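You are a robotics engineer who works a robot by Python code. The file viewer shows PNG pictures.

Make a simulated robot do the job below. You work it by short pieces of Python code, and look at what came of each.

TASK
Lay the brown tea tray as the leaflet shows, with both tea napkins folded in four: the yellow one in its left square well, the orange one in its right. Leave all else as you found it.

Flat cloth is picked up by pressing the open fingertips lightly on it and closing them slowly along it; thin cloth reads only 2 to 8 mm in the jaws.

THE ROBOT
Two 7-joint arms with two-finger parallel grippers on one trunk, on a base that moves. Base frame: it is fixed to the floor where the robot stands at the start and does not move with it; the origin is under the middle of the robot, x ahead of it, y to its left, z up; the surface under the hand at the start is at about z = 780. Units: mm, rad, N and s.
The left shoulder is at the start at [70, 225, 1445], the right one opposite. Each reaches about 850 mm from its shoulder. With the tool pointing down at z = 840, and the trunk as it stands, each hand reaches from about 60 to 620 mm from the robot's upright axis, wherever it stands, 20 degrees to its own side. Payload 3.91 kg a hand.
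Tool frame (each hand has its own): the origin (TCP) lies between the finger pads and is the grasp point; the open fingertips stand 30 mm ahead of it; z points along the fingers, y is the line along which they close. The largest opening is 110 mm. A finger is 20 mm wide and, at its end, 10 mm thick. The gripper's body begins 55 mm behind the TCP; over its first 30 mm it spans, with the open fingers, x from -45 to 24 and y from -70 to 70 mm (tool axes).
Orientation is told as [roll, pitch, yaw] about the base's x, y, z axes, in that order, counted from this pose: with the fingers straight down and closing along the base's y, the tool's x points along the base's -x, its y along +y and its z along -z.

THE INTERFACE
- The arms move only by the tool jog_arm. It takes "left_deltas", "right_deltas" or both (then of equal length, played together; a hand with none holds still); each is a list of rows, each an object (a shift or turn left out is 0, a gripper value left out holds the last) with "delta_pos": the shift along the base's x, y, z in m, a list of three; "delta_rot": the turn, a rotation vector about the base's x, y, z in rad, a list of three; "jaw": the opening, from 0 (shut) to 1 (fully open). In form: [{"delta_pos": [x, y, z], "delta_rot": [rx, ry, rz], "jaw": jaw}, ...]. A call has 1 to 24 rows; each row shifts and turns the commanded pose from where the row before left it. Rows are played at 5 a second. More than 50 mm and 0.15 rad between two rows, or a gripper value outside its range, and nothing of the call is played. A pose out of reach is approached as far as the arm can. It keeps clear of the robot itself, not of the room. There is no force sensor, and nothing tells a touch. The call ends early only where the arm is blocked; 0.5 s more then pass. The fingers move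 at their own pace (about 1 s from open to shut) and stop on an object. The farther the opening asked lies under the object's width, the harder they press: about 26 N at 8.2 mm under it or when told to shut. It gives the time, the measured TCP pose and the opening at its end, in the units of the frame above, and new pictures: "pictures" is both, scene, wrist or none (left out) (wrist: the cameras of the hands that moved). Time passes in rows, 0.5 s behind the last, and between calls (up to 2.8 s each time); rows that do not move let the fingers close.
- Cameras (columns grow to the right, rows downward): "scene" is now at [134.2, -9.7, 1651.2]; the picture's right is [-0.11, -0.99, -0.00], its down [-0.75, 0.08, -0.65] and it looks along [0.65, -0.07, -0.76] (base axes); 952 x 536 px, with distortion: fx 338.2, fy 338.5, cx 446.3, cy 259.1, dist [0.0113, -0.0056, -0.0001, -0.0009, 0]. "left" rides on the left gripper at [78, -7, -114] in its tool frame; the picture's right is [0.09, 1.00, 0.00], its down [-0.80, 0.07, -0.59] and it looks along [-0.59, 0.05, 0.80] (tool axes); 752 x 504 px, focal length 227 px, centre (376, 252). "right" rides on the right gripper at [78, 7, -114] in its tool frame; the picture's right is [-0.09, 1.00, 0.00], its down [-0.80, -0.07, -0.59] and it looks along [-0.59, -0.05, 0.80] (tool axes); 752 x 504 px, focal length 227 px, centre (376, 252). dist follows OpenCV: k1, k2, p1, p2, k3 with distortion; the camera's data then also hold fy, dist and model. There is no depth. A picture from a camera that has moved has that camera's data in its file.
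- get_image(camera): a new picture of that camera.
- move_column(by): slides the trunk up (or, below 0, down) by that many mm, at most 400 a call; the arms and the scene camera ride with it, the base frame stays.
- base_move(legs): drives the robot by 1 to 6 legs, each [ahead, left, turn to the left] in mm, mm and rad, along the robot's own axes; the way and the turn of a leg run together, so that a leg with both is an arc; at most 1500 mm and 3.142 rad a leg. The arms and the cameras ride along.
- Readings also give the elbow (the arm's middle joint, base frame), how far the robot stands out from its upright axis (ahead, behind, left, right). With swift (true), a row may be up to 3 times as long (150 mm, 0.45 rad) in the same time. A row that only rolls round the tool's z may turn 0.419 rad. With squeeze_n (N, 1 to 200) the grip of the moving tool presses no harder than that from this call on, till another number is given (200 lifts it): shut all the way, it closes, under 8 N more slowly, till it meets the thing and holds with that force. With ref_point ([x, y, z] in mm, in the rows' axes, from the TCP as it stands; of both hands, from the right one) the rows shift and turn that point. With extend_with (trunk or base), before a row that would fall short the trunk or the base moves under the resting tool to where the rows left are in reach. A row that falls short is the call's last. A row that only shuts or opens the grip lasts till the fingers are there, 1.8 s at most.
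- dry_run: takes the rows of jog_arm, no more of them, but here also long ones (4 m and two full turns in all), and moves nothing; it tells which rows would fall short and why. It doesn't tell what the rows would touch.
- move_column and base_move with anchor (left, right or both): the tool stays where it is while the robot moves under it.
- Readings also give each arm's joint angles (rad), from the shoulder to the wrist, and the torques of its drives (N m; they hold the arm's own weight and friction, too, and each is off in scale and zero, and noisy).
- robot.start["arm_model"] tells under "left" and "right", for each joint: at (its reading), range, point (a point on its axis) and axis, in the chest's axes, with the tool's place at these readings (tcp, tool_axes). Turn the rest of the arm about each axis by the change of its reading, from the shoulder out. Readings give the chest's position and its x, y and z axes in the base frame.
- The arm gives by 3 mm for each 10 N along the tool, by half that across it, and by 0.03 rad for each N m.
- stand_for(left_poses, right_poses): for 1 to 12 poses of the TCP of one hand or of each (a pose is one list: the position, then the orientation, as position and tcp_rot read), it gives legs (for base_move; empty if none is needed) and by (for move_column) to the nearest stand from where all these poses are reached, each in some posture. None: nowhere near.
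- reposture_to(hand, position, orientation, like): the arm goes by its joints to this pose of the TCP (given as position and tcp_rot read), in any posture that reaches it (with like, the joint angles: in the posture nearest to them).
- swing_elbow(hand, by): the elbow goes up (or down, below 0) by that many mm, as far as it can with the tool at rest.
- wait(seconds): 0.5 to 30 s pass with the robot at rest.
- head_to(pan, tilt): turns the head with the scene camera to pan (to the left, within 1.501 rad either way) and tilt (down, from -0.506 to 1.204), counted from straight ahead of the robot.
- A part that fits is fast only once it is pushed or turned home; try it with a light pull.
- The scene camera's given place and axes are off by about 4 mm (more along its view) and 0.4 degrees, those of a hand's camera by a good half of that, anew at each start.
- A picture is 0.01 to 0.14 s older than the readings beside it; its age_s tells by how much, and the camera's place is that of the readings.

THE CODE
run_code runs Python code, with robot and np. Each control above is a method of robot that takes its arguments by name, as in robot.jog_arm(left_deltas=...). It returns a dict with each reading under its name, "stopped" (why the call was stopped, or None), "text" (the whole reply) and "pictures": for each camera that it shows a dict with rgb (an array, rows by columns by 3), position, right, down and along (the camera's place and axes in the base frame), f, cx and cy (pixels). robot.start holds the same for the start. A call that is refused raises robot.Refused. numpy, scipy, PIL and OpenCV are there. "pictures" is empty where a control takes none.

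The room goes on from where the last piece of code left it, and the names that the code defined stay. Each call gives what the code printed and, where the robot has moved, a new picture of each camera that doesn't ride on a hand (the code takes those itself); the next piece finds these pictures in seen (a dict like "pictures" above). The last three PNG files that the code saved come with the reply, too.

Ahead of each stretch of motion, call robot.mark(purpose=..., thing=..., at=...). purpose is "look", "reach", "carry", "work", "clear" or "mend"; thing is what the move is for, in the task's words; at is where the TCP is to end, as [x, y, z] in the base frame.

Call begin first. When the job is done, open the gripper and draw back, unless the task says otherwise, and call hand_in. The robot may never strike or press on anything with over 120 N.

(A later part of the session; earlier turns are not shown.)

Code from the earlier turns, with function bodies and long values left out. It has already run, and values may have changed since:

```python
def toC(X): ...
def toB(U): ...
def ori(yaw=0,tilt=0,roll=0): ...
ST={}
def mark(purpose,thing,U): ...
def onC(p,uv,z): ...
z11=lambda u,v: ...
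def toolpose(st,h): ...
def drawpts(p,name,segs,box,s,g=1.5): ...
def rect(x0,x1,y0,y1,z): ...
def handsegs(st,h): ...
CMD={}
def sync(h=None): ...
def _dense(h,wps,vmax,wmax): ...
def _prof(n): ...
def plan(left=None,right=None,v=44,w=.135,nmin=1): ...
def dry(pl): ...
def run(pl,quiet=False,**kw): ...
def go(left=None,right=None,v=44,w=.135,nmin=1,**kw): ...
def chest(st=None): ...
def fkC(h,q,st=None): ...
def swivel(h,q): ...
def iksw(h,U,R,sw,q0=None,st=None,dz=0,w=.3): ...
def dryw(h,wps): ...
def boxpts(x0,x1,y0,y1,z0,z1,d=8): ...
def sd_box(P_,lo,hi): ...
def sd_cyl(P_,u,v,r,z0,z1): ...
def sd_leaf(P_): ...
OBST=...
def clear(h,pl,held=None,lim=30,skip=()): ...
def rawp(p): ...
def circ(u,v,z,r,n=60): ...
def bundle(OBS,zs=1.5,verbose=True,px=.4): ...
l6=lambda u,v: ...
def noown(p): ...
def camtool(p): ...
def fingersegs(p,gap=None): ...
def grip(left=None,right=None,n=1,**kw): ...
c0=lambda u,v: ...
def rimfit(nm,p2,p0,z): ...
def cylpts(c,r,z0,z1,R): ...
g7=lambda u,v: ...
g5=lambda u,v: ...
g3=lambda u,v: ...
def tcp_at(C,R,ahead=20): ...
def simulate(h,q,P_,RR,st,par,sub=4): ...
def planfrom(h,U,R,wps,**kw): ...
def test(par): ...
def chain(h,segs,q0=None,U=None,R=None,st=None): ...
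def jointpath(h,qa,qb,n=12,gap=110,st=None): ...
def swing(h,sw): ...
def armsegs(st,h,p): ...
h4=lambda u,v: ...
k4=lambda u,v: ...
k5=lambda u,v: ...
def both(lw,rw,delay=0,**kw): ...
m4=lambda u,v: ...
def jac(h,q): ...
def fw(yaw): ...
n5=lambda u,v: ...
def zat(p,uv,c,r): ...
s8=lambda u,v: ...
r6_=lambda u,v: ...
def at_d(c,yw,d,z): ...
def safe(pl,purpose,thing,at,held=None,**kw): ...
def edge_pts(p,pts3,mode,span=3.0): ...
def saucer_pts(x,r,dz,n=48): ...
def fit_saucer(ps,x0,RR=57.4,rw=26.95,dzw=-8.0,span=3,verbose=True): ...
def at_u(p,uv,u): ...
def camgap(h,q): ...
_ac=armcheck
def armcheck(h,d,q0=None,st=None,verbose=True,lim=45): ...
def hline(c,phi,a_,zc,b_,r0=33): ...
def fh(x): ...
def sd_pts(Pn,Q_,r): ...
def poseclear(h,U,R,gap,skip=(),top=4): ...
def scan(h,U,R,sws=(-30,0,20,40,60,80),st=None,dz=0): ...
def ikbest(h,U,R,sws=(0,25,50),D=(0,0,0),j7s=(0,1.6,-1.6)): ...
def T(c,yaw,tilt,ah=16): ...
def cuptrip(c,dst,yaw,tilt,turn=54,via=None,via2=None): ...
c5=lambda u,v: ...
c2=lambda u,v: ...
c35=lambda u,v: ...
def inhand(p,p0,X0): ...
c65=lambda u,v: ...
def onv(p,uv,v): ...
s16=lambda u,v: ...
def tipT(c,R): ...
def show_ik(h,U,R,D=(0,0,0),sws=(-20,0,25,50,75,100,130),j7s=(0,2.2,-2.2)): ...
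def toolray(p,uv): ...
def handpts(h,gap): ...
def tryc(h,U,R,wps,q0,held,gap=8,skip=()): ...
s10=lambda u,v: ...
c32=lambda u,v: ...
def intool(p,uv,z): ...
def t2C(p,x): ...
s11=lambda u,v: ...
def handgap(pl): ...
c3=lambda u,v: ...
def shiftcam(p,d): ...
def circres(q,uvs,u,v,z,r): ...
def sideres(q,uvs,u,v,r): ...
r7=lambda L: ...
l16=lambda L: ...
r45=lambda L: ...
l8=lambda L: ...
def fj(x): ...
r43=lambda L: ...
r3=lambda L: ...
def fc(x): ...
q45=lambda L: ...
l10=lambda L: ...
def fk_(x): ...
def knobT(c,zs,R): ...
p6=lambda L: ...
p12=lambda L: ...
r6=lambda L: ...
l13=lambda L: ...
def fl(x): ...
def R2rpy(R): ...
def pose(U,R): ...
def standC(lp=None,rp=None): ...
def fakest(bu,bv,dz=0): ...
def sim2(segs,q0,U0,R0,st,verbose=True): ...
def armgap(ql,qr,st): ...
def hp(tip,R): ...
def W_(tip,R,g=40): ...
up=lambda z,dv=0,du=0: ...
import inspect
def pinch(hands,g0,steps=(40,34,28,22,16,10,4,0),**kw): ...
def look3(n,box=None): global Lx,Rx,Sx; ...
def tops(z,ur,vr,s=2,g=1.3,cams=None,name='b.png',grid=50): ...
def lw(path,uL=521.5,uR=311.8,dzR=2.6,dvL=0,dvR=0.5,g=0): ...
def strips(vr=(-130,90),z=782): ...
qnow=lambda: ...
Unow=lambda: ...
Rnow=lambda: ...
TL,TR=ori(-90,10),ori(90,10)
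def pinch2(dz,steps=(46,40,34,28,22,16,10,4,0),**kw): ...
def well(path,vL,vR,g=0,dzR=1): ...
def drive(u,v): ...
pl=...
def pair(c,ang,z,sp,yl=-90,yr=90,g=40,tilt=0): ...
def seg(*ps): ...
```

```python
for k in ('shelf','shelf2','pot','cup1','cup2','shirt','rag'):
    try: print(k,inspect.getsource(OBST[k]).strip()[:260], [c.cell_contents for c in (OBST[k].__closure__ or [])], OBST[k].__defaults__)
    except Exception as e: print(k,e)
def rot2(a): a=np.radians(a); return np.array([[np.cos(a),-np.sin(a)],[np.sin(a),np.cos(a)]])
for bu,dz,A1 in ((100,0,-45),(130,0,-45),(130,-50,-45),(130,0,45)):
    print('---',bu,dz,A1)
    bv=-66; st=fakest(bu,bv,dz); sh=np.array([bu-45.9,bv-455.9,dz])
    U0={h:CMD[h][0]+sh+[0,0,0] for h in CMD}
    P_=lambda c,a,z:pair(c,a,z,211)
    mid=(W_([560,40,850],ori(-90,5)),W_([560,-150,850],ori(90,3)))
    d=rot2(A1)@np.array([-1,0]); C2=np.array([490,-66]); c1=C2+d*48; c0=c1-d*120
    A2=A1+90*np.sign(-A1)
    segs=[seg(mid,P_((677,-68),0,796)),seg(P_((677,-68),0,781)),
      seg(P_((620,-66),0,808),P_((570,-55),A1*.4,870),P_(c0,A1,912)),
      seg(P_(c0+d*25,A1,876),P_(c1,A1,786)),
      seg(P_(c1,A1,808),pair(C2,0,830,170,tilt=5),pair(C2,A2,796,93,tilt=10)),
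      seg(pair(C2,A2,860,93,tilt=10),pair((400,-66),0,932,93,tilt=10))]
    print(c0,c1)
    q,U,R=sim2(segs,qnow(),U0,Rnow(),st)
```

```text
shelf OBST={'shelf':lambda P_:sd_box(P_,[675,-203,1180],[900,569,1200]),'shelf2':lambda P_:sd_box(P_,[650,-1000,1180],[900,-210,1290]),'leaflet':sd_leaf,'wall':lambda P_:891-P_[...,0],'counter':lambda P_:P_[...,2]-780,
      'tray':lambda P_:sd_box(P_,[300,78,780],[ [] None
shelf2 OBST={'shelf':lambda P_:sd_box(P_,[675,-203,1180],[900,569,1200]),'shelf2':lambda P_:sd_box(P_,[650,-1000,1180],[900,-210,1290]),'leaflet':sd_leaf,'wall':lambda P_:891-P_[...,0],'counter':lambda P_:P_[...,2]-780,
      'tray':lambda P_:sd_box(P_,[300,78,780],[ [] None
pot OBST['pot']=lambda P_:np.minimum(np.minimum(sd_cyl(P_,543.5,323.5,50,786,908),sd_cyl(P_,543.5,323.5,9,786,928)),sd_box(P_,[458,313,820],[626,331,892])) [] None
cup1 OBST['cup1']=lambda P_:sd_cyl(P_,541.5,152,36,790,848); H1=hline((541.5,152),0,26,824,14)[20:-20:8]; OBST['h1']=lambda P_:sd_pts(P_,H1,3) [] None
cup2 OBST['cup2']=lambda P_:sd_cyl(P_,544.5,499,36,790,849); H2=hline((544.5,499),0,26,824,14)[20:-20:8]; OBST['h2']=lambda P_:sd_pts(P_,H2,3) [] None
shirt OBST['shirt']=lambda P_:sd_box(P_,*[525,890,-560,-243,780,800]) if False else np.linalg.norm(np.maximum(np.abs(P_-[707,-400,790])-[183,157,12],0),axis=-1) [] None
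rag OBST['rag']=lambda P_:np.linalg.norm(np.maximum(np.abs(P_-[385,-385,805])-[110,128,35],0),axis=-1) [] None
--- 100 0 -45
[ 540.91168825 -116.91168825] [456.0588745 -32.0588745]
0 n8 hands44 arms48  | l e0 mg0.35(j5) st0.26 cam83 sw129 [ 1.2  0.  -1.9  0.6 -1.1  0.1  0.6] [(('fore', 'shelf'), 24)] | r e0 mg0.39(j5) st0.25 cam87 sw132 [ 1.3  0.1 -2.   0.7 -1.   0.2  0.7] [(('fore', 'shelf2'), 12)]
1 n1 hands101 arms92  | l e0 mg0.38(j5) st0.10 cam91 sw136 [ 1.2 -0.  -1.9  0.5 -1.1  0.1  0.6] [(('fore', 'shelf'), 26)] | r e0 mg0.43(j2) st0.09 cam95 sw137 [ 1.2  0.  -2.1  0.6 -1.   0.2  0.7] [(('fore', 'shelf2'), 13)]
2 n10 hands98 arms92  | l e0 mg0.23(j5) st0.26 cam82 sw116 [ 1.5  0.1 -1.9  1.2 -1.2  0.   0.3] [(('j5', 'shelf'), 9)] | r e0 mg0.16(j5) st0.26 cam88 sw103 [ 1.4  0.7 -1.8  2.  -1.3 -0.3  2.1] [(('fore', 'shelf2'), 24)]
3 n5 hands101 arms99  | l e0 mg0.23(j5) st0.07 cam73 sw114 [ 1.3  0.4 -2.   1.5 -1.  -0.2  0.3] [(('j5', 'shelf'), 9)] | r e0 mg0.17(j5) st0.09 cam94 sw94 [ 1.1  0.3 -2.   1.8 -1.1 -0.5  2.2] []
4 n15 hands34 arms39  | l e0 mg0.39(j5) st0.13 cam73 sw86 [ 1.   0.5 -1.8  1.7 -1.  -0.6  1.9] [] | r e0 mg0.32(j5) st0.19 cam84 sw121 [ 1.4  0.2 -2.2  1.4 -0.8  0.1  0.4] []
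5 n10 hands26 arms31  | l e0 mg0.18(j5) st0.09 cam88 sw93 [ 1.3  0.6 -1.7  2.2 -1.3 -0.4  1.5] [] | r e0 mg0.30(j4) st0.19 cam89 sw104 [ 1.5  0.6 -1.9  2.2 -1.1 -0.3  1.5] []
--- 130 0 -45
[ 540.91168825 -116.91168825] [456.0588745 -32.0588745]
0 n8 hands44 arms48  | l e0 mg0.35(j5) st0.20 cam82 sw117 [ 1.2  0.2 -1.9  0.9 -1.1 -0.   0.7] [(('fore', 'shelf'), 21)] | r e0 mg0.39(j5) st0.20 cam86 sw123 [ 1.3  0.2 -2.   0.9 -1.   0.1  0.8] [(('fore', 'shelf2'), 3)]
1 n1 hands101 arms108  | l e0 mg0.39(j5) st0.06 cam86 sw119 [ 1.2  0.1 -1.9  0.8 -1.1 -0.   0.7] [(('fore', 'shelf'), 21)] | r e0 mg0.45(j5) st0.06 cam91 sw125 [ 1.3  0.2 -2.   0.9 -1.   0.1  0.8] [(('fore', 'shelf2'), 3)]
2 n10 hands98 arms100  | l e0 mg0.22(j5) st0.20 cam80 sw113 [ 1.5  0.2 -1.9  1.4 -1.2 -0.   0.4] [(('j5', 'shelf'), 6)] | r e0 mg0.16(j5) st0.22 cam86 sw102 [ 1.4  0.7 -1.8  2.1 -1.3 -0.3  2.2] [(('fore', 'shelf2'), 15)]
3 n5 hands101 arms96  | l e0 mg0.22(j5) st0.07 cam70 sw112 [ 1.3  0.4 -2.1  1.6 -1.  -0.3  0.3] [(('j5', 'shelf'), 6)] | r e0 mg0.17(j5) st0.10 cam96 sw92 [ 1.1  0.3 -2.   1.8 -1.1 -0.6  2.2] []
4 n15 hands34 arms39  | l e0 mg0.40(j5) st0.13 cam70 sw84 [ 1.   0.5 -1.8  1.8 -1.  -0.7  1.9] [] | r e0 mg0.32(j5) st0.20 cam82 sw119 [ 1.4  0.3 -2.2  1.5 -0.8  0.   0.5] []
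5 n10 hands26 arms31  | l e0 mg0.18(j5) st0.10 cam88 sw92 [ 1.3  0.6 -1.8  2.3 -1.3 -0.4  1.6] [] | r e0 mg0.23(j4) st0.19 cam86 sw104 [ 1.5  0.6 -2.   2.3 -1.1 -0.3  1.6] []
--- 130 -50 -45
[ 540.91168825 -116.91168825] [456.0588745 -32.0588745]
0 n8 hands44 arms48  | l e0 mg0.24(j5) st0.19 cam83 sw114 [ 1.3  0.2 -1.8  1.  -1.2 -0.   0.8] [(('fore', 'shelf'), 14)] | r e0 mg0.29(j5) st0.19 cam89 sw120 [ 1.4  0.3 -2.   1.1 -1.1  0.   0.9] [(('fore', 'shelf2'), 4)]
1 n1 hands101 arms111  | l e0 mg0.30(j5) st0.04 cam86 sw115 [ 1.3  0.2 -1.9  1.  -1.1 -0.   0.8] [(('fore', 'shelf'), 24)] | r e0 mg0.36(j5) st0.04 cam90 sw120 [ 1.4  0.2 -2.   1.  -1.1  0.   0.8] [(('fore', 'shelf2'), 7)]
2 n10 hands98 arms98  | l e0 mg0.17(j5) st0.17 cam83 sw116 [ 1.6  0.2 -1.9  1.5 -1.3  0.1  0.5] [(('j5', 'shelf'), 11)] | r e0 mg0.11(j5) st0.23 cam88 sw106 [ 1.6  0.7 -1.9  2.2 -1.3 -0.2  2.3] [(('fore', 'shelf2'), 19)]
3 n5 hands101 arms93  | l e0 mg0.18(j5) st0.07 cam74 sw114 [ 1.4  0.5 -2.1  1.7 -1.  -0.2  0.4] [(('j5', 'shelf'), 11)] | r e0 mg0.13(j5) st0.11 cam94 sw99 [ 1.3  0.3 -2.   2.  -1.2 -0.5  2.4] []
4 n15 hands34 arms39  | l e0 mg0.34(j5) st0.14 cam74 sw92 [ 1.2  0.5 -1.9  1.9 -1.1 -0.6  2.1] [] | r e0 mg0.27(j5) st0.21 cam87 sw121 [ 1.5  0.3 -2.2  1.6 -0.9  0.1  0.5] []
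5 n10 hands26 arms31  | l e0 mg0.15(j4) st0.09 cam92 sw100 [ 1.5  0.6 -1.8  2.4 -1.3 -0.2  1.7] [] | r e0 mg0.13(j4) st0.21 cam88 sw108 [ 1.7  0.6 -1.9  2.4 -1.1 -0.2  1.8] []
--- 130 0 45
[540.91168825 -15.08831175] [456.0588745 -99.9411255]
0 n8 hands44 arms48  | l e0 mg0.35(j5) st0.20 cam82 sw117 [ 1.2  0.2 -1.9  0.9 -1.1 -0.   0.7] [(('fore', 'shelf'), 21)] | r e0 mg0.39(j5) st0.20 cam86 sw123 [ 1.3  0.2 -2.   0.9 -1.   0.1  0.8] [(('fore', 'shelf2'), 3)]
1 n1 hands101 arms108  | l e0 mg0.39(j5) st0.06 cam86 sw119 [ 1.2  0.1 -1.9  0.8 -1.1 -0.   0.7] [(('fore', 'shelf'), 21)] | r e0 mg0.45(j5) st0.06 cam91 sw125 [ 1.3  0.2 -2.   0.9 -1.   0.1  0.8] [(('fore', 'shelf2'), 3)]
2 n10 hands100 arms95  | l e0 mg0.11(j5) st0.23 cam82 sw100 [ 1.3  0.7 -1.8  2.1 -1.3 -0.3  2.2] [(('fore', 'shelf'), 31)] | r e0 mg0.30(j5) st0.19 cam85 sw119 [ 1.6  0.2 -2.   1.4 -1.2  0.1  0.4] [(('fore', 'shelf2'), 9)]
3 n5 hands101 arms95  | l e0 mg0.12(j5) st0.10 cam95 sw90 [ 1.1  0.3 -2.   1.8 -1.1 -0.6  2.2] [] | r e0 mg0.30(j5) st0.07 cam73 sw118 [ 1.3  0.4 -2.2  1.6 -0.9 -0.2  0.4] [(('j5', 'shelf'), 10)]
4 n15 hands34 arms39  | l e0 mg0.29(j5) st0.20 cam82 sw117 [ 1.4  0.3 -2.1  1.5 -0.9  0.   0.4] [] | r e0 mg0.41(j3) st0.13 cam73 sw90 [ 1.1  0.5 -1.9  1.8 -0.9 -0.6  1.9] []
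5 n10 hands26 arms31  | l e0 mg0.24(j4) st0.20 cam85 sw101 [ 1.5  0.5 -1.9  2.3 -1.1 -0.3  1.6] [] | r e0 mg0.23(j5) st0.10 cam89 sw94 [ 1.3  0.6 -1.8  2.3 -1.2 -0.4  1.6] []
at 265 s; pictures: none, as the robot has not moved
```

```python
def whole(bu,bv,dz,A1,C2,verbose=True):
    print('---',bu,bv,dz,A1,C2)
    st=fakest(bu,bv,dz); sh=np.array([bu-45.9,bv-455.9,dz])
    U0={h:CMD[h][0]+sh+[0,0,50] for h in CMD}
    P_=lambda c,a,z:pair(c,a,z,211)
    mid=(W_([560,45,860],ori(-90,5)),W_([560,-140,850],ori(90,3)))
    d=rot2(A1)@np.array([-1,0]); C2=np.array(C2); c1=C2+d*48; c0=c1-d*120
    A2=A1+90*np.sign(-A1)
    segs=[seg(mid,P_((677,-68),0,796)),seg(P_((677,-68),0,781)),
      seg(P_((615,-66),0,808),P_((550,(c0[1]-66)/2),A1*.4,875),P_(c0,A1,912)),
      seg(P_(c0+d*25,A1,876),P_(c1,A1,786)),
      seg(P_(c1,A1,808),pair(C2,0,830,170,tilt=5),pair(C2,A2*.6,815,120,tilt=9),pair(C2,A2,796,93,tilt=10)),
      seg(pair(C2,A2,860,93,tilt=10),pair(C2+[-30,30],A2*.66,915,93,tilt=10),pair(C2+[-60,90],A2*.33,930,93,tilt=10),pair((345,100),0,925,93,tilt=10),pair((305,163),0,898,93,tilt=10)),
      seg(pair((327,163),0,882,93,tilt=10),pair((423,163),0,793,93,tilt=10))]
    return sim2(segs,qnow(),U0,Rnow(),st)
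_=whole(85,30,0,-45,(455,-72))
_=whole(85,30,0,45,(455,-60))
_=whole(85,-10,-30,-45,(455,-72))
for t in (3,6,10):
    print(t); poseclear('left',hp([423,207,793],ori(-90,t)),ori(-90,t),32); poseclear('left',hp([390,207,823],ori(-90,t)),ori(-90,t),4)
```

```text
--- 85 30 0 -45 (455, -72)
0 n10 hands44 arms48  | l e45 mg0.06(j2) st0.40 cam83 sw-174 [ 1.2 -0.3 -2.5  0.3 -0.9  0.6  1. ] [(('fore', 'shelf'), 29)] | r e0 mg0.31(j5) st0.26 cam85 sw136 [ 1.3  0.2 -2.   0.7 -1.   0.2  0.6] [(('fore', 'shelf2'), 20)]
1 n1 hands101 arms85  | l e17 mg0.06(j2) st0.04 cam97 sw-169 [ 1.2 -0.3 -2.5  0.2 -0.9  0.6  1. ] [] | r e0 mg0.47(j5) st0.09 cam96 sw141 [ 1.2  0.2 -2.1  0.6 -1.   0.3  0.5] [(('fore', 'shelf2'), 21)]
2 n10 hands97 arms86  | l e7 mg0.05(j3) st0.38 cam92 sw128 [ 1.5 -0.2 -2.   1.  -1.2  0.2  0.5] [(('fore', 'shelf'), 43)] | r e0 mg0.22(j5) st0.28 cam85 sw106 [ 1.4  1.1 -1.8  2.1 -1.2 -0.3  1.8] [(('fore', 'shelf2'), 31)]
3 n5 hands101 arms93  | l e0 mg0.21(j2) st0.09 cam81 sw120 [ 1.3  0.1 -2.2  1.4 -0.9 -0.1  0.6] [] | r e0 mg0.22(j5) st0.09 cam92 sw98 [ 1.1  0.7 -2.   2.  -1.  -0.6  1.9] []
4 n15 hands34 arms39  | l e0 mg0.39(j3) st0.13 cam81 sw87 [ 1.1  0.1 -1.9  1.5 -1.  -0.6  2.1] [] | r e0 mg0.44(j5) st0.19 cam78 sw118 [ 1.4  0.6 -2.1  1.6 -0.9 -0.   0.2] []
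5 n12 hands29 arms34  | l e0 mg0.07(j4) st0.22 cam69 sw100 [ 1.2  1.2 -2.   2.4 -1.  -0.5  1. ] [] | r e0 mg0.26(j5) st0.25 cam83 sw93 [ 1.3  0.  -1.9  2.  -1.2 -0.4  1.9] []
6 n5 hands34 arms39  | l e0 mg0.07(j4) st0.15 cam69 sw107 [ 1.2  0.9 -2.   1.9 -0.8 -0.3  0.8] [] | r e0 mg0.27(j5) st0.14 cam90 sw101 [ 1.2  0.1 -2.   1.5 -0.9 -0.3  1.4] []
--- 85 30 0 45 (455, -60)
0 n10 hands44 arms48  | l e45 mg0.06(j2) st0.40 cam83 sw-174 [ 1.2 -0.3 -2.5  0.3 -0.9  0.6  1. ] [(('fore', 'shelf'), 29)] | r e0 mg0.31(j5) st0.26 cam85 sw136 [ 1.3  0.2 -2.   0.7 -1.   0.2  0.6] [(('fore', 'shelf2'), 20)]
1 n1 hands101 arms85  | l e17 mg0.06(j2) st0.04 cam97 sw-169 [ 1.2 -0.3 -2.5  0.2 -0.9  0.6  1. ] [] | r e0 mg0.47(j5) st0.09 cam96 sw141 [ 1.2  0.2 -2.1  0.6 -1.   0.3  0.5] [(('fore', 'shelf2'), 21)]
2 n10 hands97 arms85  | l e7 mg0.05(j3) st0.41 cam91 sw101 [ 1.4  0.3 -1.8  1.9 -1.3 -0.3  2.3] [] | r e0 mg0.32(j5) st0.25 cam84 sw118 [ 1.6  0.4 -2.   1.5 -1.1  0.   0.3] [(('fore', 'shelf2'), 32)]
3 n5 hands101 arms96  | l e0 mg0.14(j5) st0.10 cam97 sw95 [ 1.1 -0.  -2.   1.6 -1.1 -0.5  2.4] [] | r e0 mg0.32(j5) st0.08 cam73 sw121 [ 1.4  0.7 -2.2  1.6 -0.8 -0.2  0.2] [(('fore', 'shelf'), 44)]
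4 n15 hands34 arms39  | l e0 mg0.29(j5) st0.18 cam91 sw126 [ 1.4 -0.1 -2.3  1.3 -0.8  0.2  0.6] [] | r e0 mg0.40(j3) st0.13 cam73 sw98 [ 1.1  0.8 -1.9  1.9 -0.8 -0.6  1.7] []
5 n12 hands32 arms37  | l e0 mg0.06(j4) st0.19 cam72 sw110 [ 1.6  1.1 -2.4  2.5 -0.8 -0.5  1.1] [] | r e0 mg0.21(j5) st0.14 cam90 sw90 [ 1.3  0.  -1.9  2.  -1.2 -0.5  1.9] []
6 n5 hands34 arms39  | l e0 mg0.06(j4) st0.15 cam72 sw120 [ 1.4  0.8 -2.3  1.9 -0.6 -0.3  0.9] [] | r e0 mg0.23(j5) st0.15 cam88 sw99 [ 1.2  0.1 -2.   1.5 -0.9 -0.3  1.3] []
--- 85 -10 -30 -45 (455, -72)
0 n9 hands44 arms48  | l e1 mg0.16(j2) st0.30 cam83 sw176 [ 1.2 -0.2 -2.1  0.2 -1.1  0.3  0.6] [(('fore', 'shelf'), 24)] | r e0 mg0.30(j5) st0.24 cam88 sw131 [ 1.3  0.2 -2.   0.8 -1.1  0.2  0.6] [(('fore', 'shelf2'), 18)]
1 n1 hands101 arms75  | l e0 mg0.13(j2) st0.25 cam100 sw-173 [ 1.2 -0.3 -2.3  0.2 -1.   0.5  0.8] [(('fore', 'shelf'), 36)] | r e0 mg0.41(j5) st0.07 cam95 sw133 [ 1.3  0.2 -2.   0.7 -1.   0.2  0.6] [(('fore', 'shelf2'), 18)]
2 n10 hands97 arms75  | l e0 mg0.13(j2) st0.35 cam85 sw118 [ 1.6 -0.  -1.9  1.2 -1.3  0.1  0.4] [(('fore', 'shelf'), 35)] | r e0 mg0.15(j5) st0.26 cam87 sw105 [ 1.5  0.9 -1.9  2.2 -1.3 -0.2  2. ] [(('fore', 'shelf2'), 29)]
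3 n5 hands101 arms97  | l e0 mg0.20(j5) st0.08 cam76 sw114 [ 1.4  0.2 -2.1  1.5 -1.  -0.2  0.5] [] | r e0 mg0.16(j5) st0.10 cam93 sw98 [ 1.2  0.6 -2.   2.  -1.1 -0.6  2.2] []
4 n15 hands34 arms39  | l e0 mg0.33(j5) st0.14 cam76 sw87 [ 1.1  0.3 -1.8  1.7 -1.1 -0.6  2.1] [] | r e0 mg0.32(j5) st0.20 cam82 sw118 [ 1.4  0.5 -2.1  1.6 -0.9  0.   0.3] []
5 n12 hands29 arms34  | l e4 mg0.00(j4) st0.57 cam69 sw97 [ 0.3  1.4 -0.9  2.5 -1.2 -0.4  0.9] [] | r e0 mg0.25(j5) st0.25 cam85 sw99 [ 1.4 -0.1 -1.9  1.9 -1.2 -0.3  2. ] []
6 n5 hands34 arms39  | l e0 mg0.00(j4) st0.16 cam60 sw84 [ 0.4  1.  -1.   1.9 -1.2 -0.5  0.5] [] | r e0 mg0.26(j5) st0.13 cam92 sw106 [ 1.3 -0.1 -2.   1.5 -0.9 -0.2  1.5] []
3
6
10
at 265 s; pictures: none, as the robot has not moved
```

```python
for t in (3,6,10):
    print(t, poseclear('left',hp([423,207,793],ori(-90,t)),ori(-90,t),32), poseclear('left',hp([395,207,818],ori(-90,t)),ori(-90,t),4))
def whole(bu,bv,dz,A1,C2,tl=0):
    print('---',bu,bv,dz,A1,C2,tl)
    st=fakest(bu,bv,dz); sh=np.array([bu-45.9,bv-455.9,dz])
    U0={h:CMD[h][0]+sh+[0,0,50] for h in CMD}
    P_=lambda c,a,z:pair(c,a,z,211,tilt=tl)
    mid=(W_([580,45,850],ori(-90,5)),W_([580,-150,840],ori(90,3)))
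    d=rot2(A1)@np.array([-1,0]); C2=np.array(C2); c1=C2+d*48; c0=c1-d*120
    A2=A1+90*np.sign(-A1)
    segs=[seg(mid,P_((677,-68),0,796)),seg(P_((677,-68),0,781)),
      seg(P_((615,-66),0,808),P_((550,(c0[1]-66)/2),A1*.4,875),P_(c0,A1,912)),
      seg(P_(c0+d*25,A1,876),P_(c1,A1,786)),
      seg(P_(c1,A1,808),pair(C2,0,830,170,tilt=5),pair(C2,A2*.6,815,120,tilt=9),pair(C2,A2,796,93,tilt=10)),
      seg(pair(C2,A2,860,93,tilt=10),pair(C2+[-20,10],A2*.66,915,93,tilt=10),pair(C2+[-45,20],A2*.33,930,93,tilt=10),pair((bu+262,-35),0,930,93,tilt=10))]
    return sim2(segs,qnow(),U0,Rnow(),st)
_=whole(115,0,0,-45,(460,-72))
_=whole(115,0,0,45,(460,-60))
_=whole(108,-15,-20,-45,(460,-72))
_=whole(108,-15,0,-45,(460,-72),10)
```

```text
3 [(9.3, 'finger', 'tray'), (13.3, 'finger', 'counter'), (29.0, 'body', 'cream2'), (38.2, 'cam', 'pot')] [(34.3, 'finger', 'tray'), (38.3, 'finger', 'counter'), (41.2, 'finger', 'cream2'), (45.6, 'body', 'cream2')]
6 [(9.2, 'finger', 'tray'), (13.2, 'finger', 'counter'), (24.6, 'body', 'cream2'), (33.9, 'cam', 'pot')] [(34.2, 'finger', 'tray'), (38.2, 'finger', 'counter'), (38.5, 'finger', 'cream2'), (42.3, 'body', 'cream2')]
10 [(9.2, 'finger', 'tray'), (13.2, 'finger', 'counter'), (18.7, 'body', 'cream2'), (29.4, 'cam', 'pot')] [(34.2, 'finger', 'tray'), (34.9, 'finger', 'cream2'), (37.3, 'body', 'cream2'), (38.2, 'finger', 'counter')]
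--- 115 0 0 -45 (460, -72) 0
0 n9 hands44 arms48  | l e0 mg0.26(j5) st0.26 cam83 sw133 [ 1.2 -0.1 -1.9  0.5 -1.1  0.1  0.7] [(('fore', 'shelf'), 24)] | r e0 mg0.31(j5) st0.23 cam85 sw126 [ 1.3  0.3 -2.   0.9 -1.   0.1  0.7] [(('fore', 'shelf2'), 7)]
1 n1 hands101 arms96  | l e0 mg0.21(j2) st0.14 cam91 sw146 [ 1.2 -0.2 -2.   0.4 -1.1  0.1  0.7] [(('fore', 'shelf'), 26)] | r e0 mg0.47(j5) st0.06 cam91 sw128 [ 1.3  0.3 -2.   0.8 -1.   0.1  0.7] [(('fore', 'shelf2'), 7)]
2 n10 hands97 arms96  | l e0 mg0.20(j5) st0.28 cam82 sw114 [ 1.5 -0.  -1.9  1.2 -1.3  0.   0.5] [(('fore', 'shelf'), 31)] | r e0 mg0.21(j5) st0.24 cam85 sw104 [ 1.4  1.  -1.9  2.2 -1.3 -0.3  2. ] [(('fore', 'shelf2'), 19)]
3 n5 hands101 arms101  | l e0 mg0.21(j5) st0.07 cam72 sw111 [ 1.3  0.2 -2.1  1.5 -1.  -0.3  0.5] [(('j5', 'shelf'), 38)] | r e0 mg0.21(j5) st0.10 cam94 sw92 [ 1.   0.6 -2.   2.  -1.  -0.7  2.1] []
4 n15 hands34 arms39  | l e0 mg0.35(j5) st0.13 cam72 sw80 [ 1.   0.2 -1.8  1.7 -1.1 -0.7  2.1] [] | r e0 mg0.40(j5) st0.20 cam77 sw117 [ 1.4  0.5 -2.1  1.6 -0.9 -0.1  0.3] []
5 n10 hands34 arms39  | l e0 mg0.09(j5) st0.11 cam90 sw93 [ 1.3  0.4 -1.8  2.2 -1.3 -0.4  1.7] [] | r e0 mg0.16(j4) st0.18 cam81 sw102 [ 1.5  0.7 -2.   2.4 -1.1 -0.4  1.5] []
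--- 115 0 0 45 (460, -60) 0
0 n9 hands44 arms48  | l e0 mg0.26(j5) st0.26 cam83 sw133 [ 1.2 -0.1 -1.9  0.5 -1.1  0.1  0.7] [(('fore', 'shelf'), 24)] | r e0 mg0.31(j5) st0.23 cam85 sw126 [ 1.3  0.3 -2.   0.9 -1.   0.1  0.7] [(('fore', 'shelf2'), 7)]
1 n1 hands101 arms96  | l e0 mg0.21(j2) st0.14 cam91 sw146 [ 1.2 -0.2 -2.   0.4 -1.1  0.1  0.7] [(('fore', 'shelf'), 26)] | r e0 mg0.47(j5) st0.06 cam91 sw128 [ 1.3  0.3 -2.   0.8 -1.   0.1  0.7] [(('fore', 'shelf2'), 7)]
2 n10 hands97 arms95  | l e0 mg0.07(j5) st0.30 cam84 sw98 [ 1.3  0.5 -1.8  2.  -1.4 -0.3  2.3] [(('fore', 'shelf'), 38)] | r e0 mg0.30(j5) st0.21 cam83 sw116 [ 1.6  0.4 -2.   1.6 -1.2 -0.   0.4] [(('fore', 'shelf2'), 19)]
3 n5 hands101 arms93  | l e0 mg0.09(j5) st0.10 cam97 sw90 [ 1.1  0.1 -2.   1.7 -1.1 -0.6  2.4] [] | r e0 mg0.31(j5) st0.08 cam70 sw119 [ 1.3  0.6 -2.2  1.7 -0.9 -0.3  0.3] [(('fore', 'shelf'), 37)]
4 n15 hands34 arms39  | l e0 mg0.26(j5) st0.19 cam86 sw120 [ 1.4  0.1 -2.2  1.4 -0.8  0.1  0.6] [] | r e0 mg0.39(j3) st0.13 cam70 sw93 [ 1.1  0.7 -1.9  1.9 -0.8 -0.7  1.8] []
5 n10 hands34 arms39  | l e0 mg0.29(j4) st0.18 cam89 sw105 [ 1.5  0.4 -2.   2.2 -1.1 -0.3  1.8] [] | r e0 mg0.17(j4) st0.12 cam88 sw95 [ 1.3  0.8 -1.8  2.3 -1.2 -0.4  1.5] []
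--- 108 -15 -20 -45 (460, -72) 0
0 n9 hands44 arms48  | l e0 mg0.25(j5) st0.24 cam83 sw127 [ 1.3 -0.  -1.9  0.6 -1.1  0.1  0.7] [(('fore', 'shelf'), 24)] | r e0 mg0.30(j5) st0.22 cam86 sw125 [ 1.3  0.3 -2.   0.9 -1.   0.1  0.7] [(('fore', 'shelf2'), 10)]
1 n1 hands101 arms98  | l e0 mg0.32(j2) st0.09 cam91 sw132 [ 1.2 -0.1 -1.9  0.5 -1.1  0.1  0.7] [(('fore', 'shelf'), 26)] | r e0 mg0.43(j5) st0.06 cam92 sw127 [ 1.3  0.2 -2.   0.8 -1.   0.1  0.7] [(('fore', 'shelf2'), 10)]
2 n10 hands97 arms98  | l e0 mg0.18(j5) st0.25 cam84 sw116 [ 1.5  0.  -1.9  1.3 -1.3  0.   0.5] [(('fore', 'shelf'), 33)] | r e0 mg0.17(j5) st0.24 cam86 sw105 [ 1.5  0.9 -1.9  2.2 -1.3 -0.3  2. ] [(('fore', 'shelf2'), 21)]
3 n5 hands101 arms96  | l e0 mg0.21(j5) st0.07 cam73 sw112 [ 1.3  0.3 -2.1  1.6 -1.  -0.2  0.5] [(('j5', 'shelf'), 40)] | r e0 mg0.17(j5) st0.10 cam94 sw94 [ 1.1  0.6 -2.   2.  -1.1 -0.6  2.2] []
4 n15 hands34 arms39  | l e0 mg0.34(j5) st0.14 cam73 sw84 [ 1.   0.3 -1.8  1.8 -1.1 -0.7  2.1] [] | r e0 mg0.33(j5) st0.21 cam80 sw117 [ 1.4  0.5 -2.1  1.6 -0.9 -0.   0.4] []
5 n10 hands34 arms39  | l e0 mg0.11(j5) st0.11 cam91 sw96 [ 1.4  0.5 -1.8  2.3 -1.2 -0.3  1.7] [] | r e0 mg0.14(j4) st0.20 cam83 sw103 [ 1.5  0.7 -1.9  2.4 -1.1 -0.3  1.6] []
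--- 108 -15 0 -45 (460, -72) 10
0 n9 hands44 arms48  | l e0 mg0.26(j5) st0.21 cam83 sw119 [ 1.2  0.1 -1.9  0.7 -1.   0.1  0.7] [(('fore', 'shelf'), 27)] | r e0 mg0.31(j5) st0.21 cam86 sw123 [ 1.3  0.4 -2.   0.9 -0.9  0.2  0.6] [(('fore', 'shelf2'), 13)]
1 n1 hands152 arms157  | l e0 mg0.45(j2) st0.08 cam93 sw122 [ 1.2  0.  -1.9  0.6 -1.   0.2  0.6] [(('fore', 'shelf'), 28)] | r e0 mg0.56(j5) st0.06 cam97 sw125 [ 1.2  0.3 -2.   0.8 -0.9  0.2  0.6] [(('fore', 'shelf2'), 13)]
2 n10 hands146 arms152  | l e0 mg0.26(j5) st0.23 cam85 sw112 [ 1.5  0.1 -1.8  1.2 -1.2  0.2  0.3] [(('j5', 'shelf'), 11)] | r e0 mg0.24(j4) st0.25 cam86 sw101 [ 1.3  1.1 -1.8  2.3 -1.1 -0.4  1.8] [(('fore', 'shelf2'), 24)]
3 n5 hands152 arms157  | l e0 mg0.26(j5) st0.07 cam80 sw109 [ 1.2  0.3 -2.   1.5 -1.  -0.1  0.3] [(('fore', 'leaflet'), 11)] | r e0 mg0.24(j4) st0.10 cam88 sw85 [ 1.   0.8 -2.   2.1 -0.7 -0.8  1.8] []
4 n15 hands34 arms39  | l e0 mg0.34(j5) st0.16 cam77 sw79 [ 0.9  0.3 -1.8  1.7 -1.1 -0.7  2. ] [] | r e0 mg0.38(j4) st0.15 cam77 sw114 [ 1.3  0.5 -2.1  1.6 -0.9 -0.1  0.3] []
5 n10 hands34 arms39  | l e0 mg0.09(j5) st0.12 cam89 sw92 [ 1.3  0.5 -1.8  2.2 -1.3 -0.4  1.7] [] | r e0 mg0.18(j4) st0.19 cam81 sw98 [ 1.4  0.7 -1.9  2.3 -1.1 -0.4  1.6] []
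at 265 s; pictures: none, as the robot has not moved
```

```python
pl=plan(left=[W_([415,534,912],ori(-90,8),38),W_([410,520,930],ori(-90,4),46)],right=[W_([417,425,915],ori(90,8),38),W_([410,360,932],ori(90,4),46)])
print(handgap(pl))
# the drive, as the hands will see it
for h in pl:
    U=pl[h]['P'][-1]; R_=pl[h]['R'][-1].as_matrix()
    print(h,min(poseclear(h,U+t*np.array([64,-471,0]),R_,46)[0] for t in np.linspace(0,1,40)))
safe(pl,'reach','orange napkin',[677,38,826])
r=drive(110,-15)
look3(63,(330,230,620,440))
```

```text
[44, 45, 58, 75, 78]
left (31.2, 'finger', 'pot')
right (41.5, 'finger', 'pot')
left clearances []
left maxerr 0.0 margins [1.58 0.93 0.79 0.54 0.15 1.71 1.59] maxstep 0.10 swivel [98, 98, 98, 98, 99] end [ 1.39  0.53 -1.74  1.97 -1.32 -0.24  1.41] []
   camgap [83, 85, 87, 88, 88]
right clearances []
right maxerr 0.0 margins [1.49 0.86 0.71 0.47 0.23 1.75 1.61] maxstep 0.09 swivel [100, 101, 102, 103, 104] end [ 1.48  0.65 -1.84  2.04 -1.24 -0.2   1.35] []
   camgap [89, 90, 91, 90, 90]
4 rows; every row is in reach
err {'left': (array([-1.3,  1.6, -1.6]), array([ 0.05, -0.06,  0.04])), 'right': (array([1.2, 3.1, 0.8]), array([-0.16, -0.06,  0.29]))}
left C [408.7 523.7 959.3] z [ 0.001 -0.069 -0.998] y [1.    0.001 0.001] gap 45.5 q [ 1.44  0.53 -1.8   2.   -1.27 -0.22  1.44] elb [ 380.  821. 1293.]
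right C [411.2 361.  963.7] z [ 0.001  0.067 -0.998] y [-1.    -0.005 -0.001] gap 48.0 q [ 1.46  0.64 -1.82  2.05 -1.25 -0.21  1.37] elb [ 364.   67. 1298.]
base [ 45.9 455.9   0. ] 0.2 chest z 1331.1 t 267.1 stopped None
left C [473.9  56.2 959.3] z [ 0.001 -0.068 -0.998] y [1.    0.005 0.001] gap 45.5 q [ 1.44  0.53 -1.8   2.   -1.27 -0.22  1.44] elb [ 448.  350. 1292.]
right C [ 476.6 -107.2  963. ] z [-0.     0.068 -0.998] y [-1.    -0.007  0.   ] gap 45.8 q [ 1.46  0.65 -1.82  2.05 -1.25 -0.21  1.37] elb [ 433. -399. 1299.]
base [112.3 -12.9   0. ] 0.3 chest z 1330.3 t 270.6 stopped None
at 271 s; pictures: scene, c.png, a.png
```

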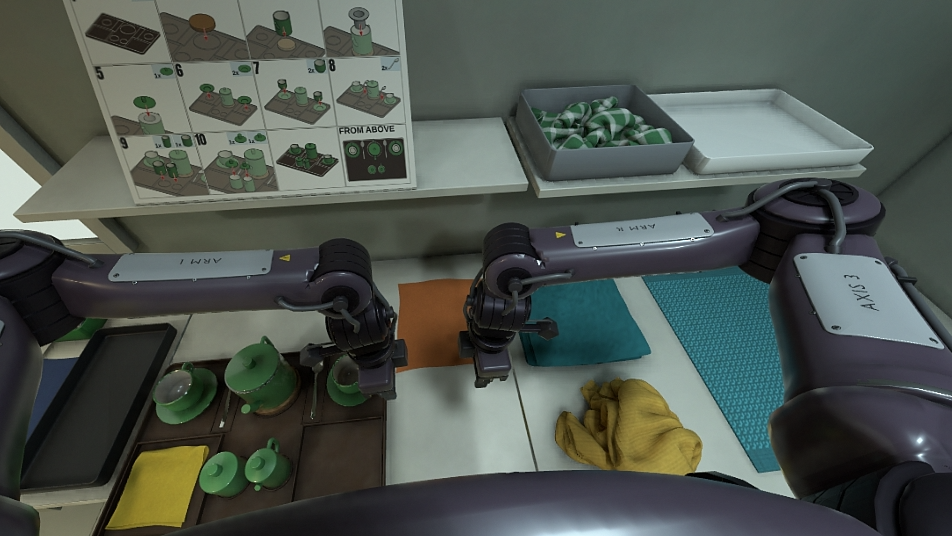

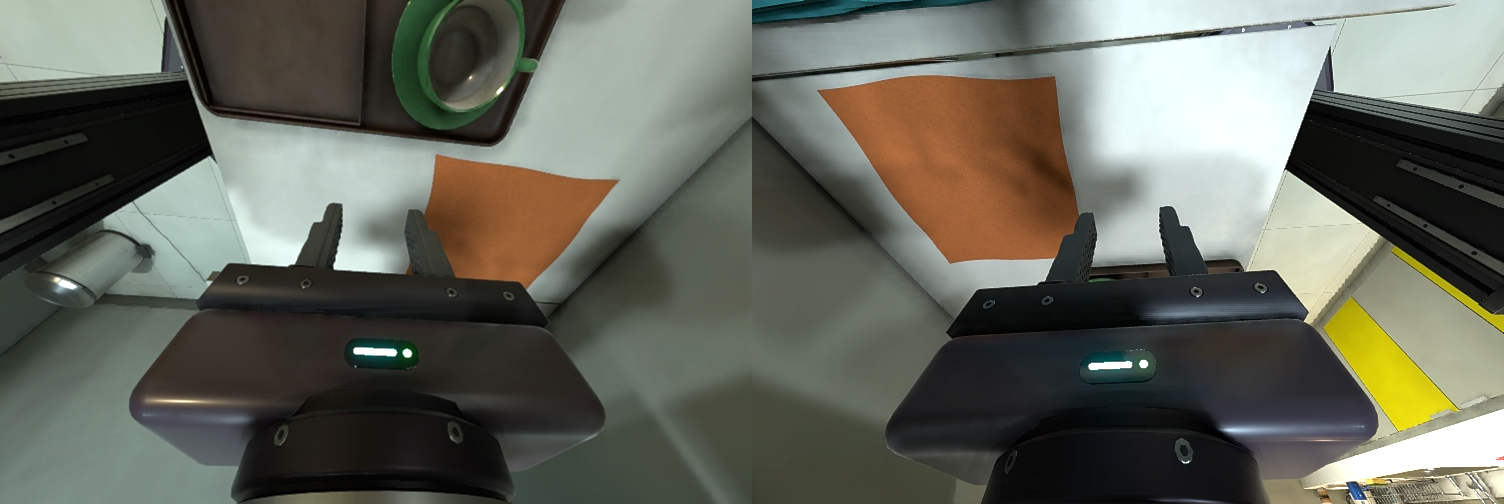

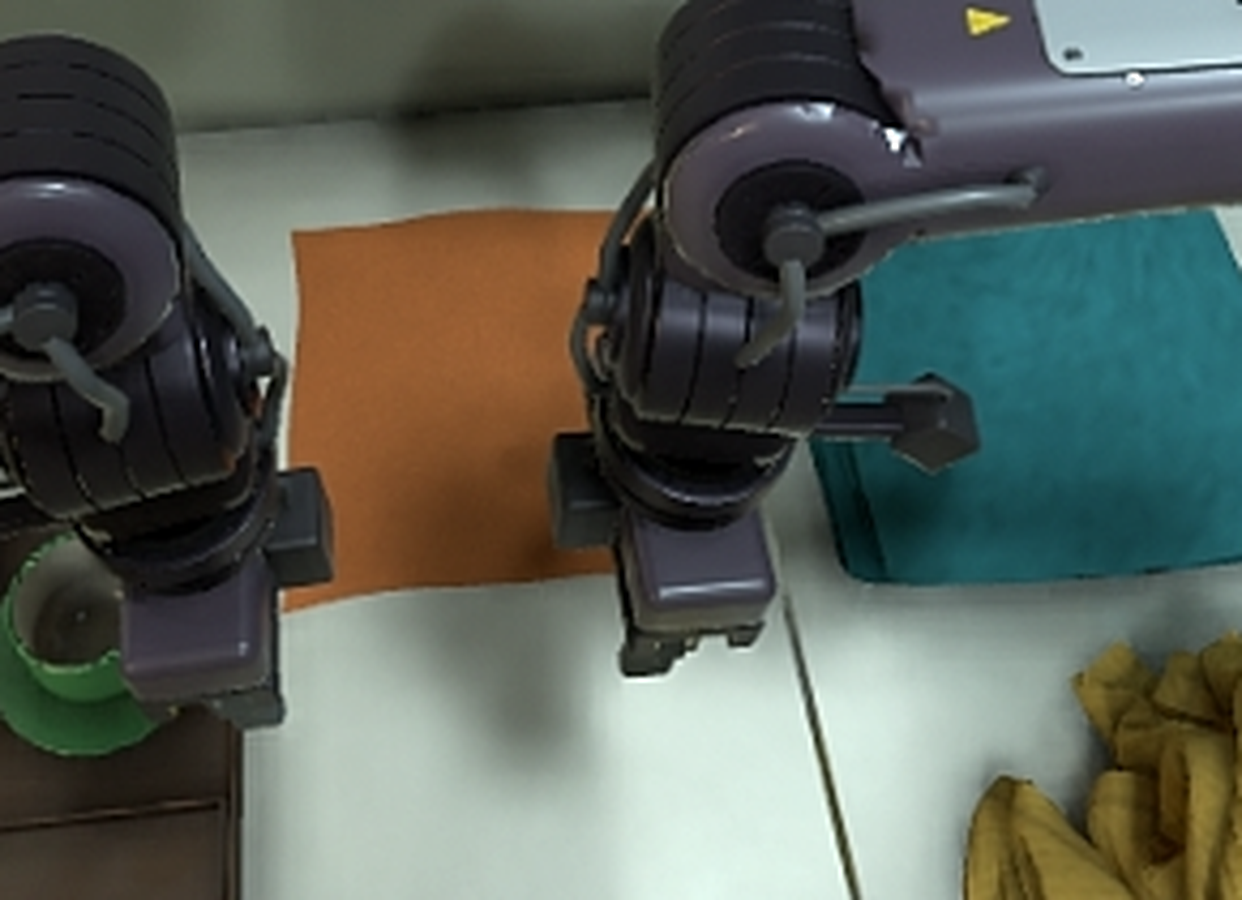

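```python
tops(781,(520,830),(-220,90),s=2.4,grid=20,g=1.4)
# shelf edges seen from here
for nm,uv in (('shelf R front top',[528,182]),('shelf R front bottom',[528,192]),('shelf2 L front top',[538,191]),('shelf2 L front bot',[539,197])):
    print(nm,onC(Sx,uv,1200).round(0),onC(Sx,uv,1180).round(0))
OL,OR=ori(-91.3),ori(88.7)
pl=plan(left=[W_([560,42,850],OL,46),W_([625,38,808],OL,46),W_([678,36,794],OL,46)],right=[W_([560,-150,845],OR,46),W_([622,-168,806],OR,46),W_([672,-172,794],OR,46)],v=36)
for h in pl: clear(h,pl); armcheck(h,pl[h])
dry(pl)
for h in pl:
    Q,E,_b=_ac(h,pl[h],ST[h+'_joint angles'],ST,False)
    print(h,[x.round(0) for x in fkC(h,Q[-1],ST)[2][3:]])
```

```text
shelf R front top [ 672. -203. 1200.] [ 698. -213. 1180.]
shelf R front bottom [ 647. -196. 1200.] [ 672. -206. 1180.]
shelf2 L front top [ 648. -212. 1200.] [ 672. -224. 1180.]
shelf2 L front bot [ 634. -210. 1200.] [ 657. -221. 1180.]
left clearances [(('finger', 'counter'), (14.3, 10.0))]
left maxerr 0.0 margins [1.53 0.28 0.51 0.48 0.19 1.78 1.56] maxstep 0.23 swivel [102, 103, 104, 106, 108, 110, 113, 116, 122, 130, 138] end [ 1.23 -0.12 -2.06  0.52 -1.05  0.19  0.74] [(('fore', 'shelf'), (29, 10)), (('j5', 'shelf'), (37, 8))]
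   camgap [89, 90, 90, 90, 89, 88, 88, 89, 91, 94, 96]
right clearances [(('finger', 'counter'), (14.3, 10.0))]
right maxerr 0.0 margins [1.5  0.68 0.57 0.47 0.21 1.79 1.63] maxstep 0.18 swivel [103, 104, 105, 107, 109, 111, 114, 116, 120, 123, 125] end [ 1.28  0.28 -1.99  0.89 -1.01  0.08  0.72] [(('fore', 'shelf2'), (11, 10)), (('fore', 'shelf'), (26, 10)), (('j5', 'shelf2'), (39, 7))]
   camgap [89, 90, 89, 87, 86, 85, 85, 86, 88, 90, 91]
10 rows; every row is in reach
left [array([ 458.,  164., 1223.]), array([ 668.,   26., 1088.]), array([ 678.,   36., 1014.]), array([678.,  36., 959.])]
right [array([ 463., -298., 1239.]), array([ 668., -167., 1089.]), array([ 672., -172., 1014.]), array([ 672., -172.,  959.])]
at 271 s; pictures: scene, b.png
```

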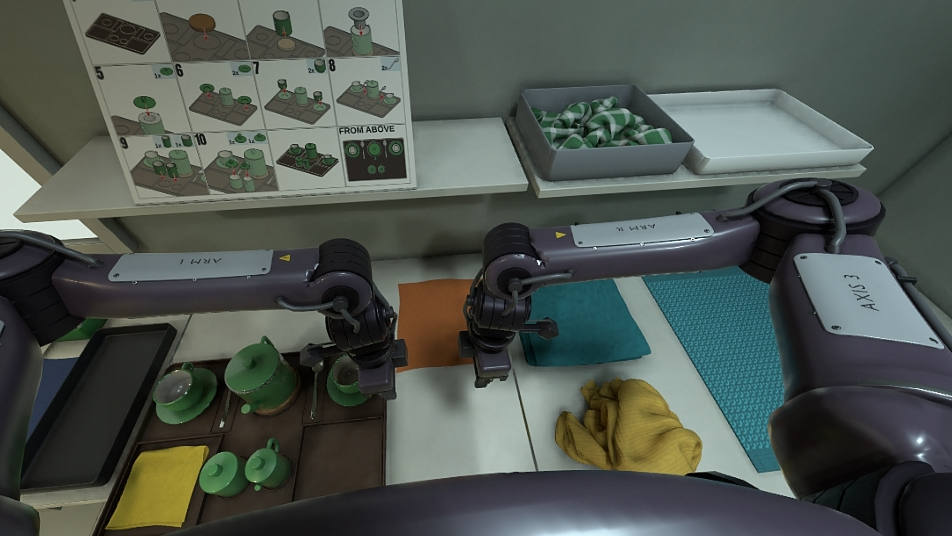

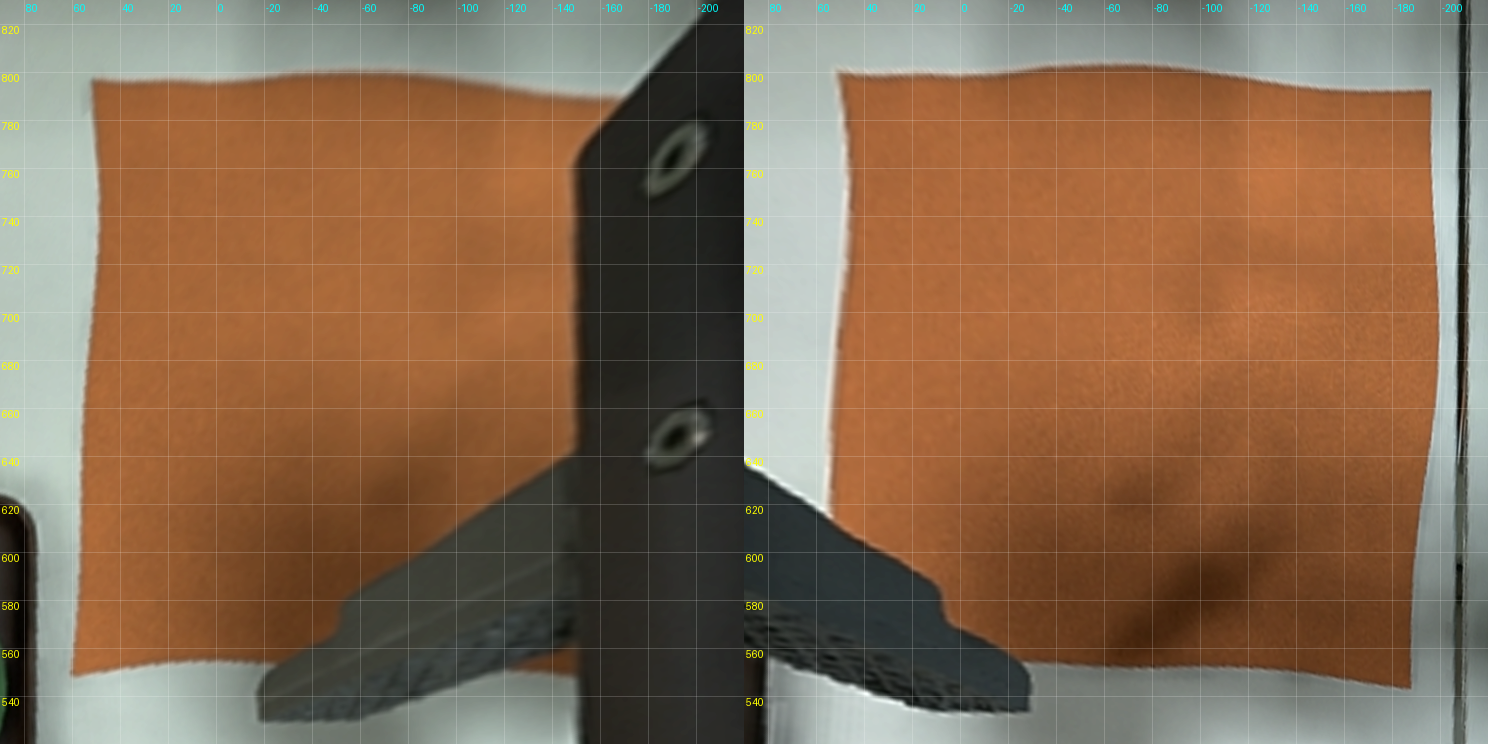

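```python
segs=[]
for h in ('left','right'):
    p,R_,pts=fkC(h,np.array(ST[h+'_joint angles']),ST)
    segs.append([toB(x) for x in pts[3:]]+[toB(p)])
    cam=toC(Sx['position']); ax=pts[4]-pts[3]; ax/=np.linalg.norm(ax)
    for s in (1,-1):
        ln=[]
        for x in (pts[3],pts[4]):
            n=np.cross(ax,x-cam); n/=np.linalg.norm(n); ln.append(toB(x+s*52*n))
        segs.append(ln)
drawpts(Sx,'a.png',segs,(440,150,900,400),3.2,1.3)
```

```text
at 271 s; pictures: a.png
```

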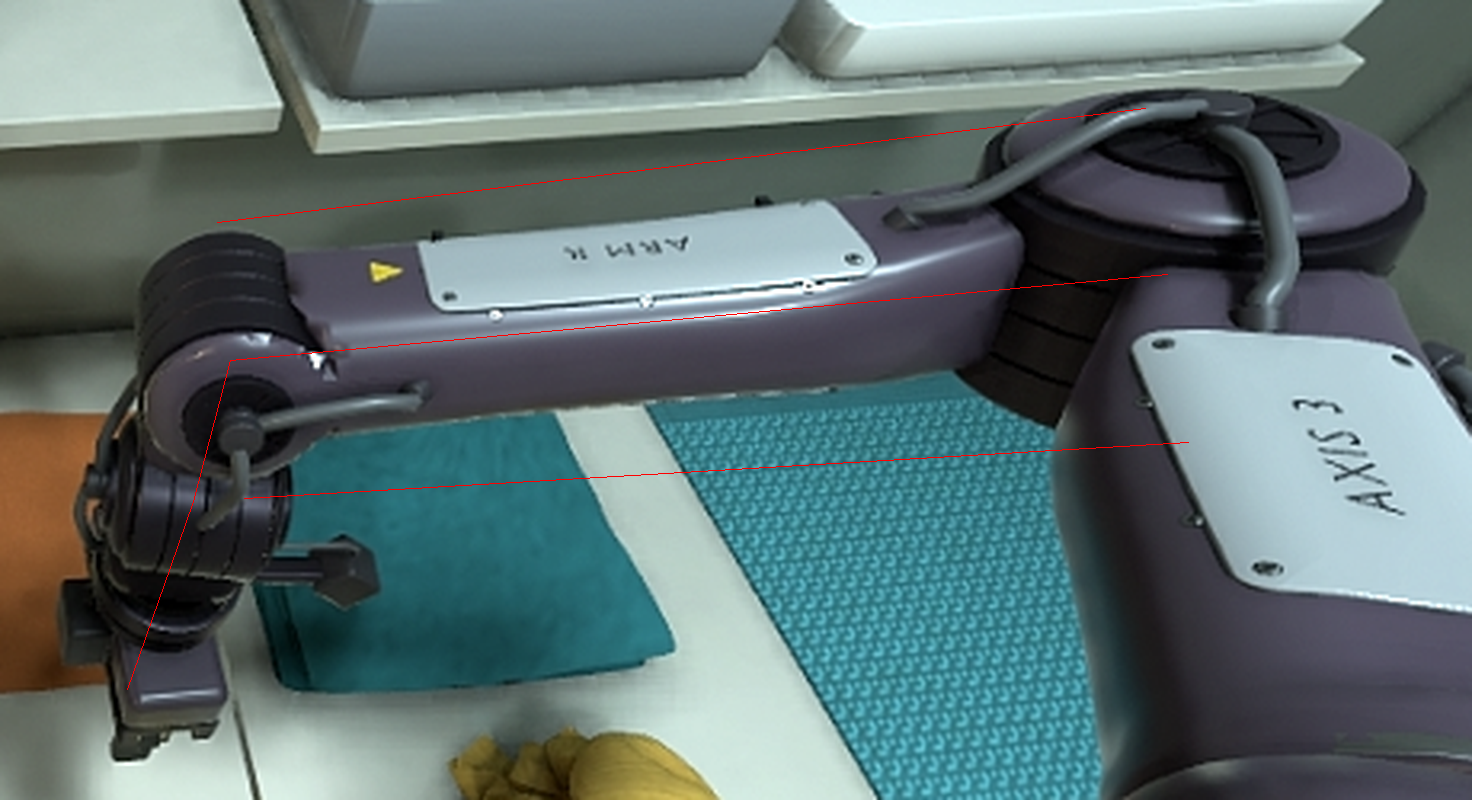

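```python
OL,OR=ori(-91.6),ori(88.4)
pl=plan(left=[W_([555,42,848],OL,46),W_([622,37,803],OL,46),W_([674,35,792],OL,46)],right=[W_([555,-152,843],OR,46),W_([618,-171,801],OR,46),W_([668.5,-177,792],OR,46)],v=32)
safe(pl,'reach','orange napkin',pl['left']['P'][-1])
look3(64,(330,150,620,420))
tops(781.5,(520,830),(-220,90),s=2.4,grid=10,g=1.4)
```

```text
left clearances [(('finger', 'counter'), (12.3, 11.0))]
left maxerr 0.0 margins [1.53 0.3  0.52 0.52 0.19 1.78 1.56] maxstep 0.20 swivel [102, 103, 104, 105, 107, 109, 111, 113, 117, 122, 130, 136] end [ 1.23 -0.1  -2.05  0.55 -1.05  0.17  0.75] [(('fore', 'shelf'), (32, 11)), (('j5', 'shelf'), (42, 10))]
   camgap [89, 90, 90, 90, 89, 88, 88, 88, 89, 91, 94, 95]
right clearances [(('finger', 'counter'), (12.3, 11.0))]
right maxerr 0.0 margins [1.5  0.7  0.57 0.47 0.21 1.79 1.63] maxstep 0.16 swivel [103, 104, 105, 107, 108, 110, 112, 114, 117, 120, 123, 125] end [ 1.28  0.3  -2.    0.91 -1.    0.07  0.73] [(('fore', 'shelf2'), (14, 11)), (('fore', 'shelf'), (29, 11)), (('j5', 'shelf'), (41, 11))]
   camgap [89, 90, 89, 87, 86, 85, 84, 84, 86, 88, 90, 91]
11 rows; every row is in reach
err {'left': (array([0.3, 2.4, 1.5]), array([-0.18, -0.17,  0.26])), 'right': (array([ 0.4,  1.7, -0.3]), array([ 0.05, -0.35, -0.06]))}
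left C [674.3  37.4 823.8] z [ 0.003 -0.003 -1.   ] y [ 1.    -0.023  0.003] gap 45.5 q [ 1.23 -0.04 -1.96  0.63 -1.07  0.08  0.74] elb [ 460.  183. 1224.]
right C [ 668.9 -175.3  822. ] z [ 0.006  0.001 -1.   ] y [-1.     0.029 -0.006] gap 45.8 q [ 1.27  0.32 -1.96  0.95 -1.01  0.03  0.73] elb [ 456. -312. 1237.]
base [112.3 -12.9   0. ] 0.3 chest z 1331.7 t 273.9 stopped None
at 274 s; pictures: scene, c.png, a.png, b.png
```

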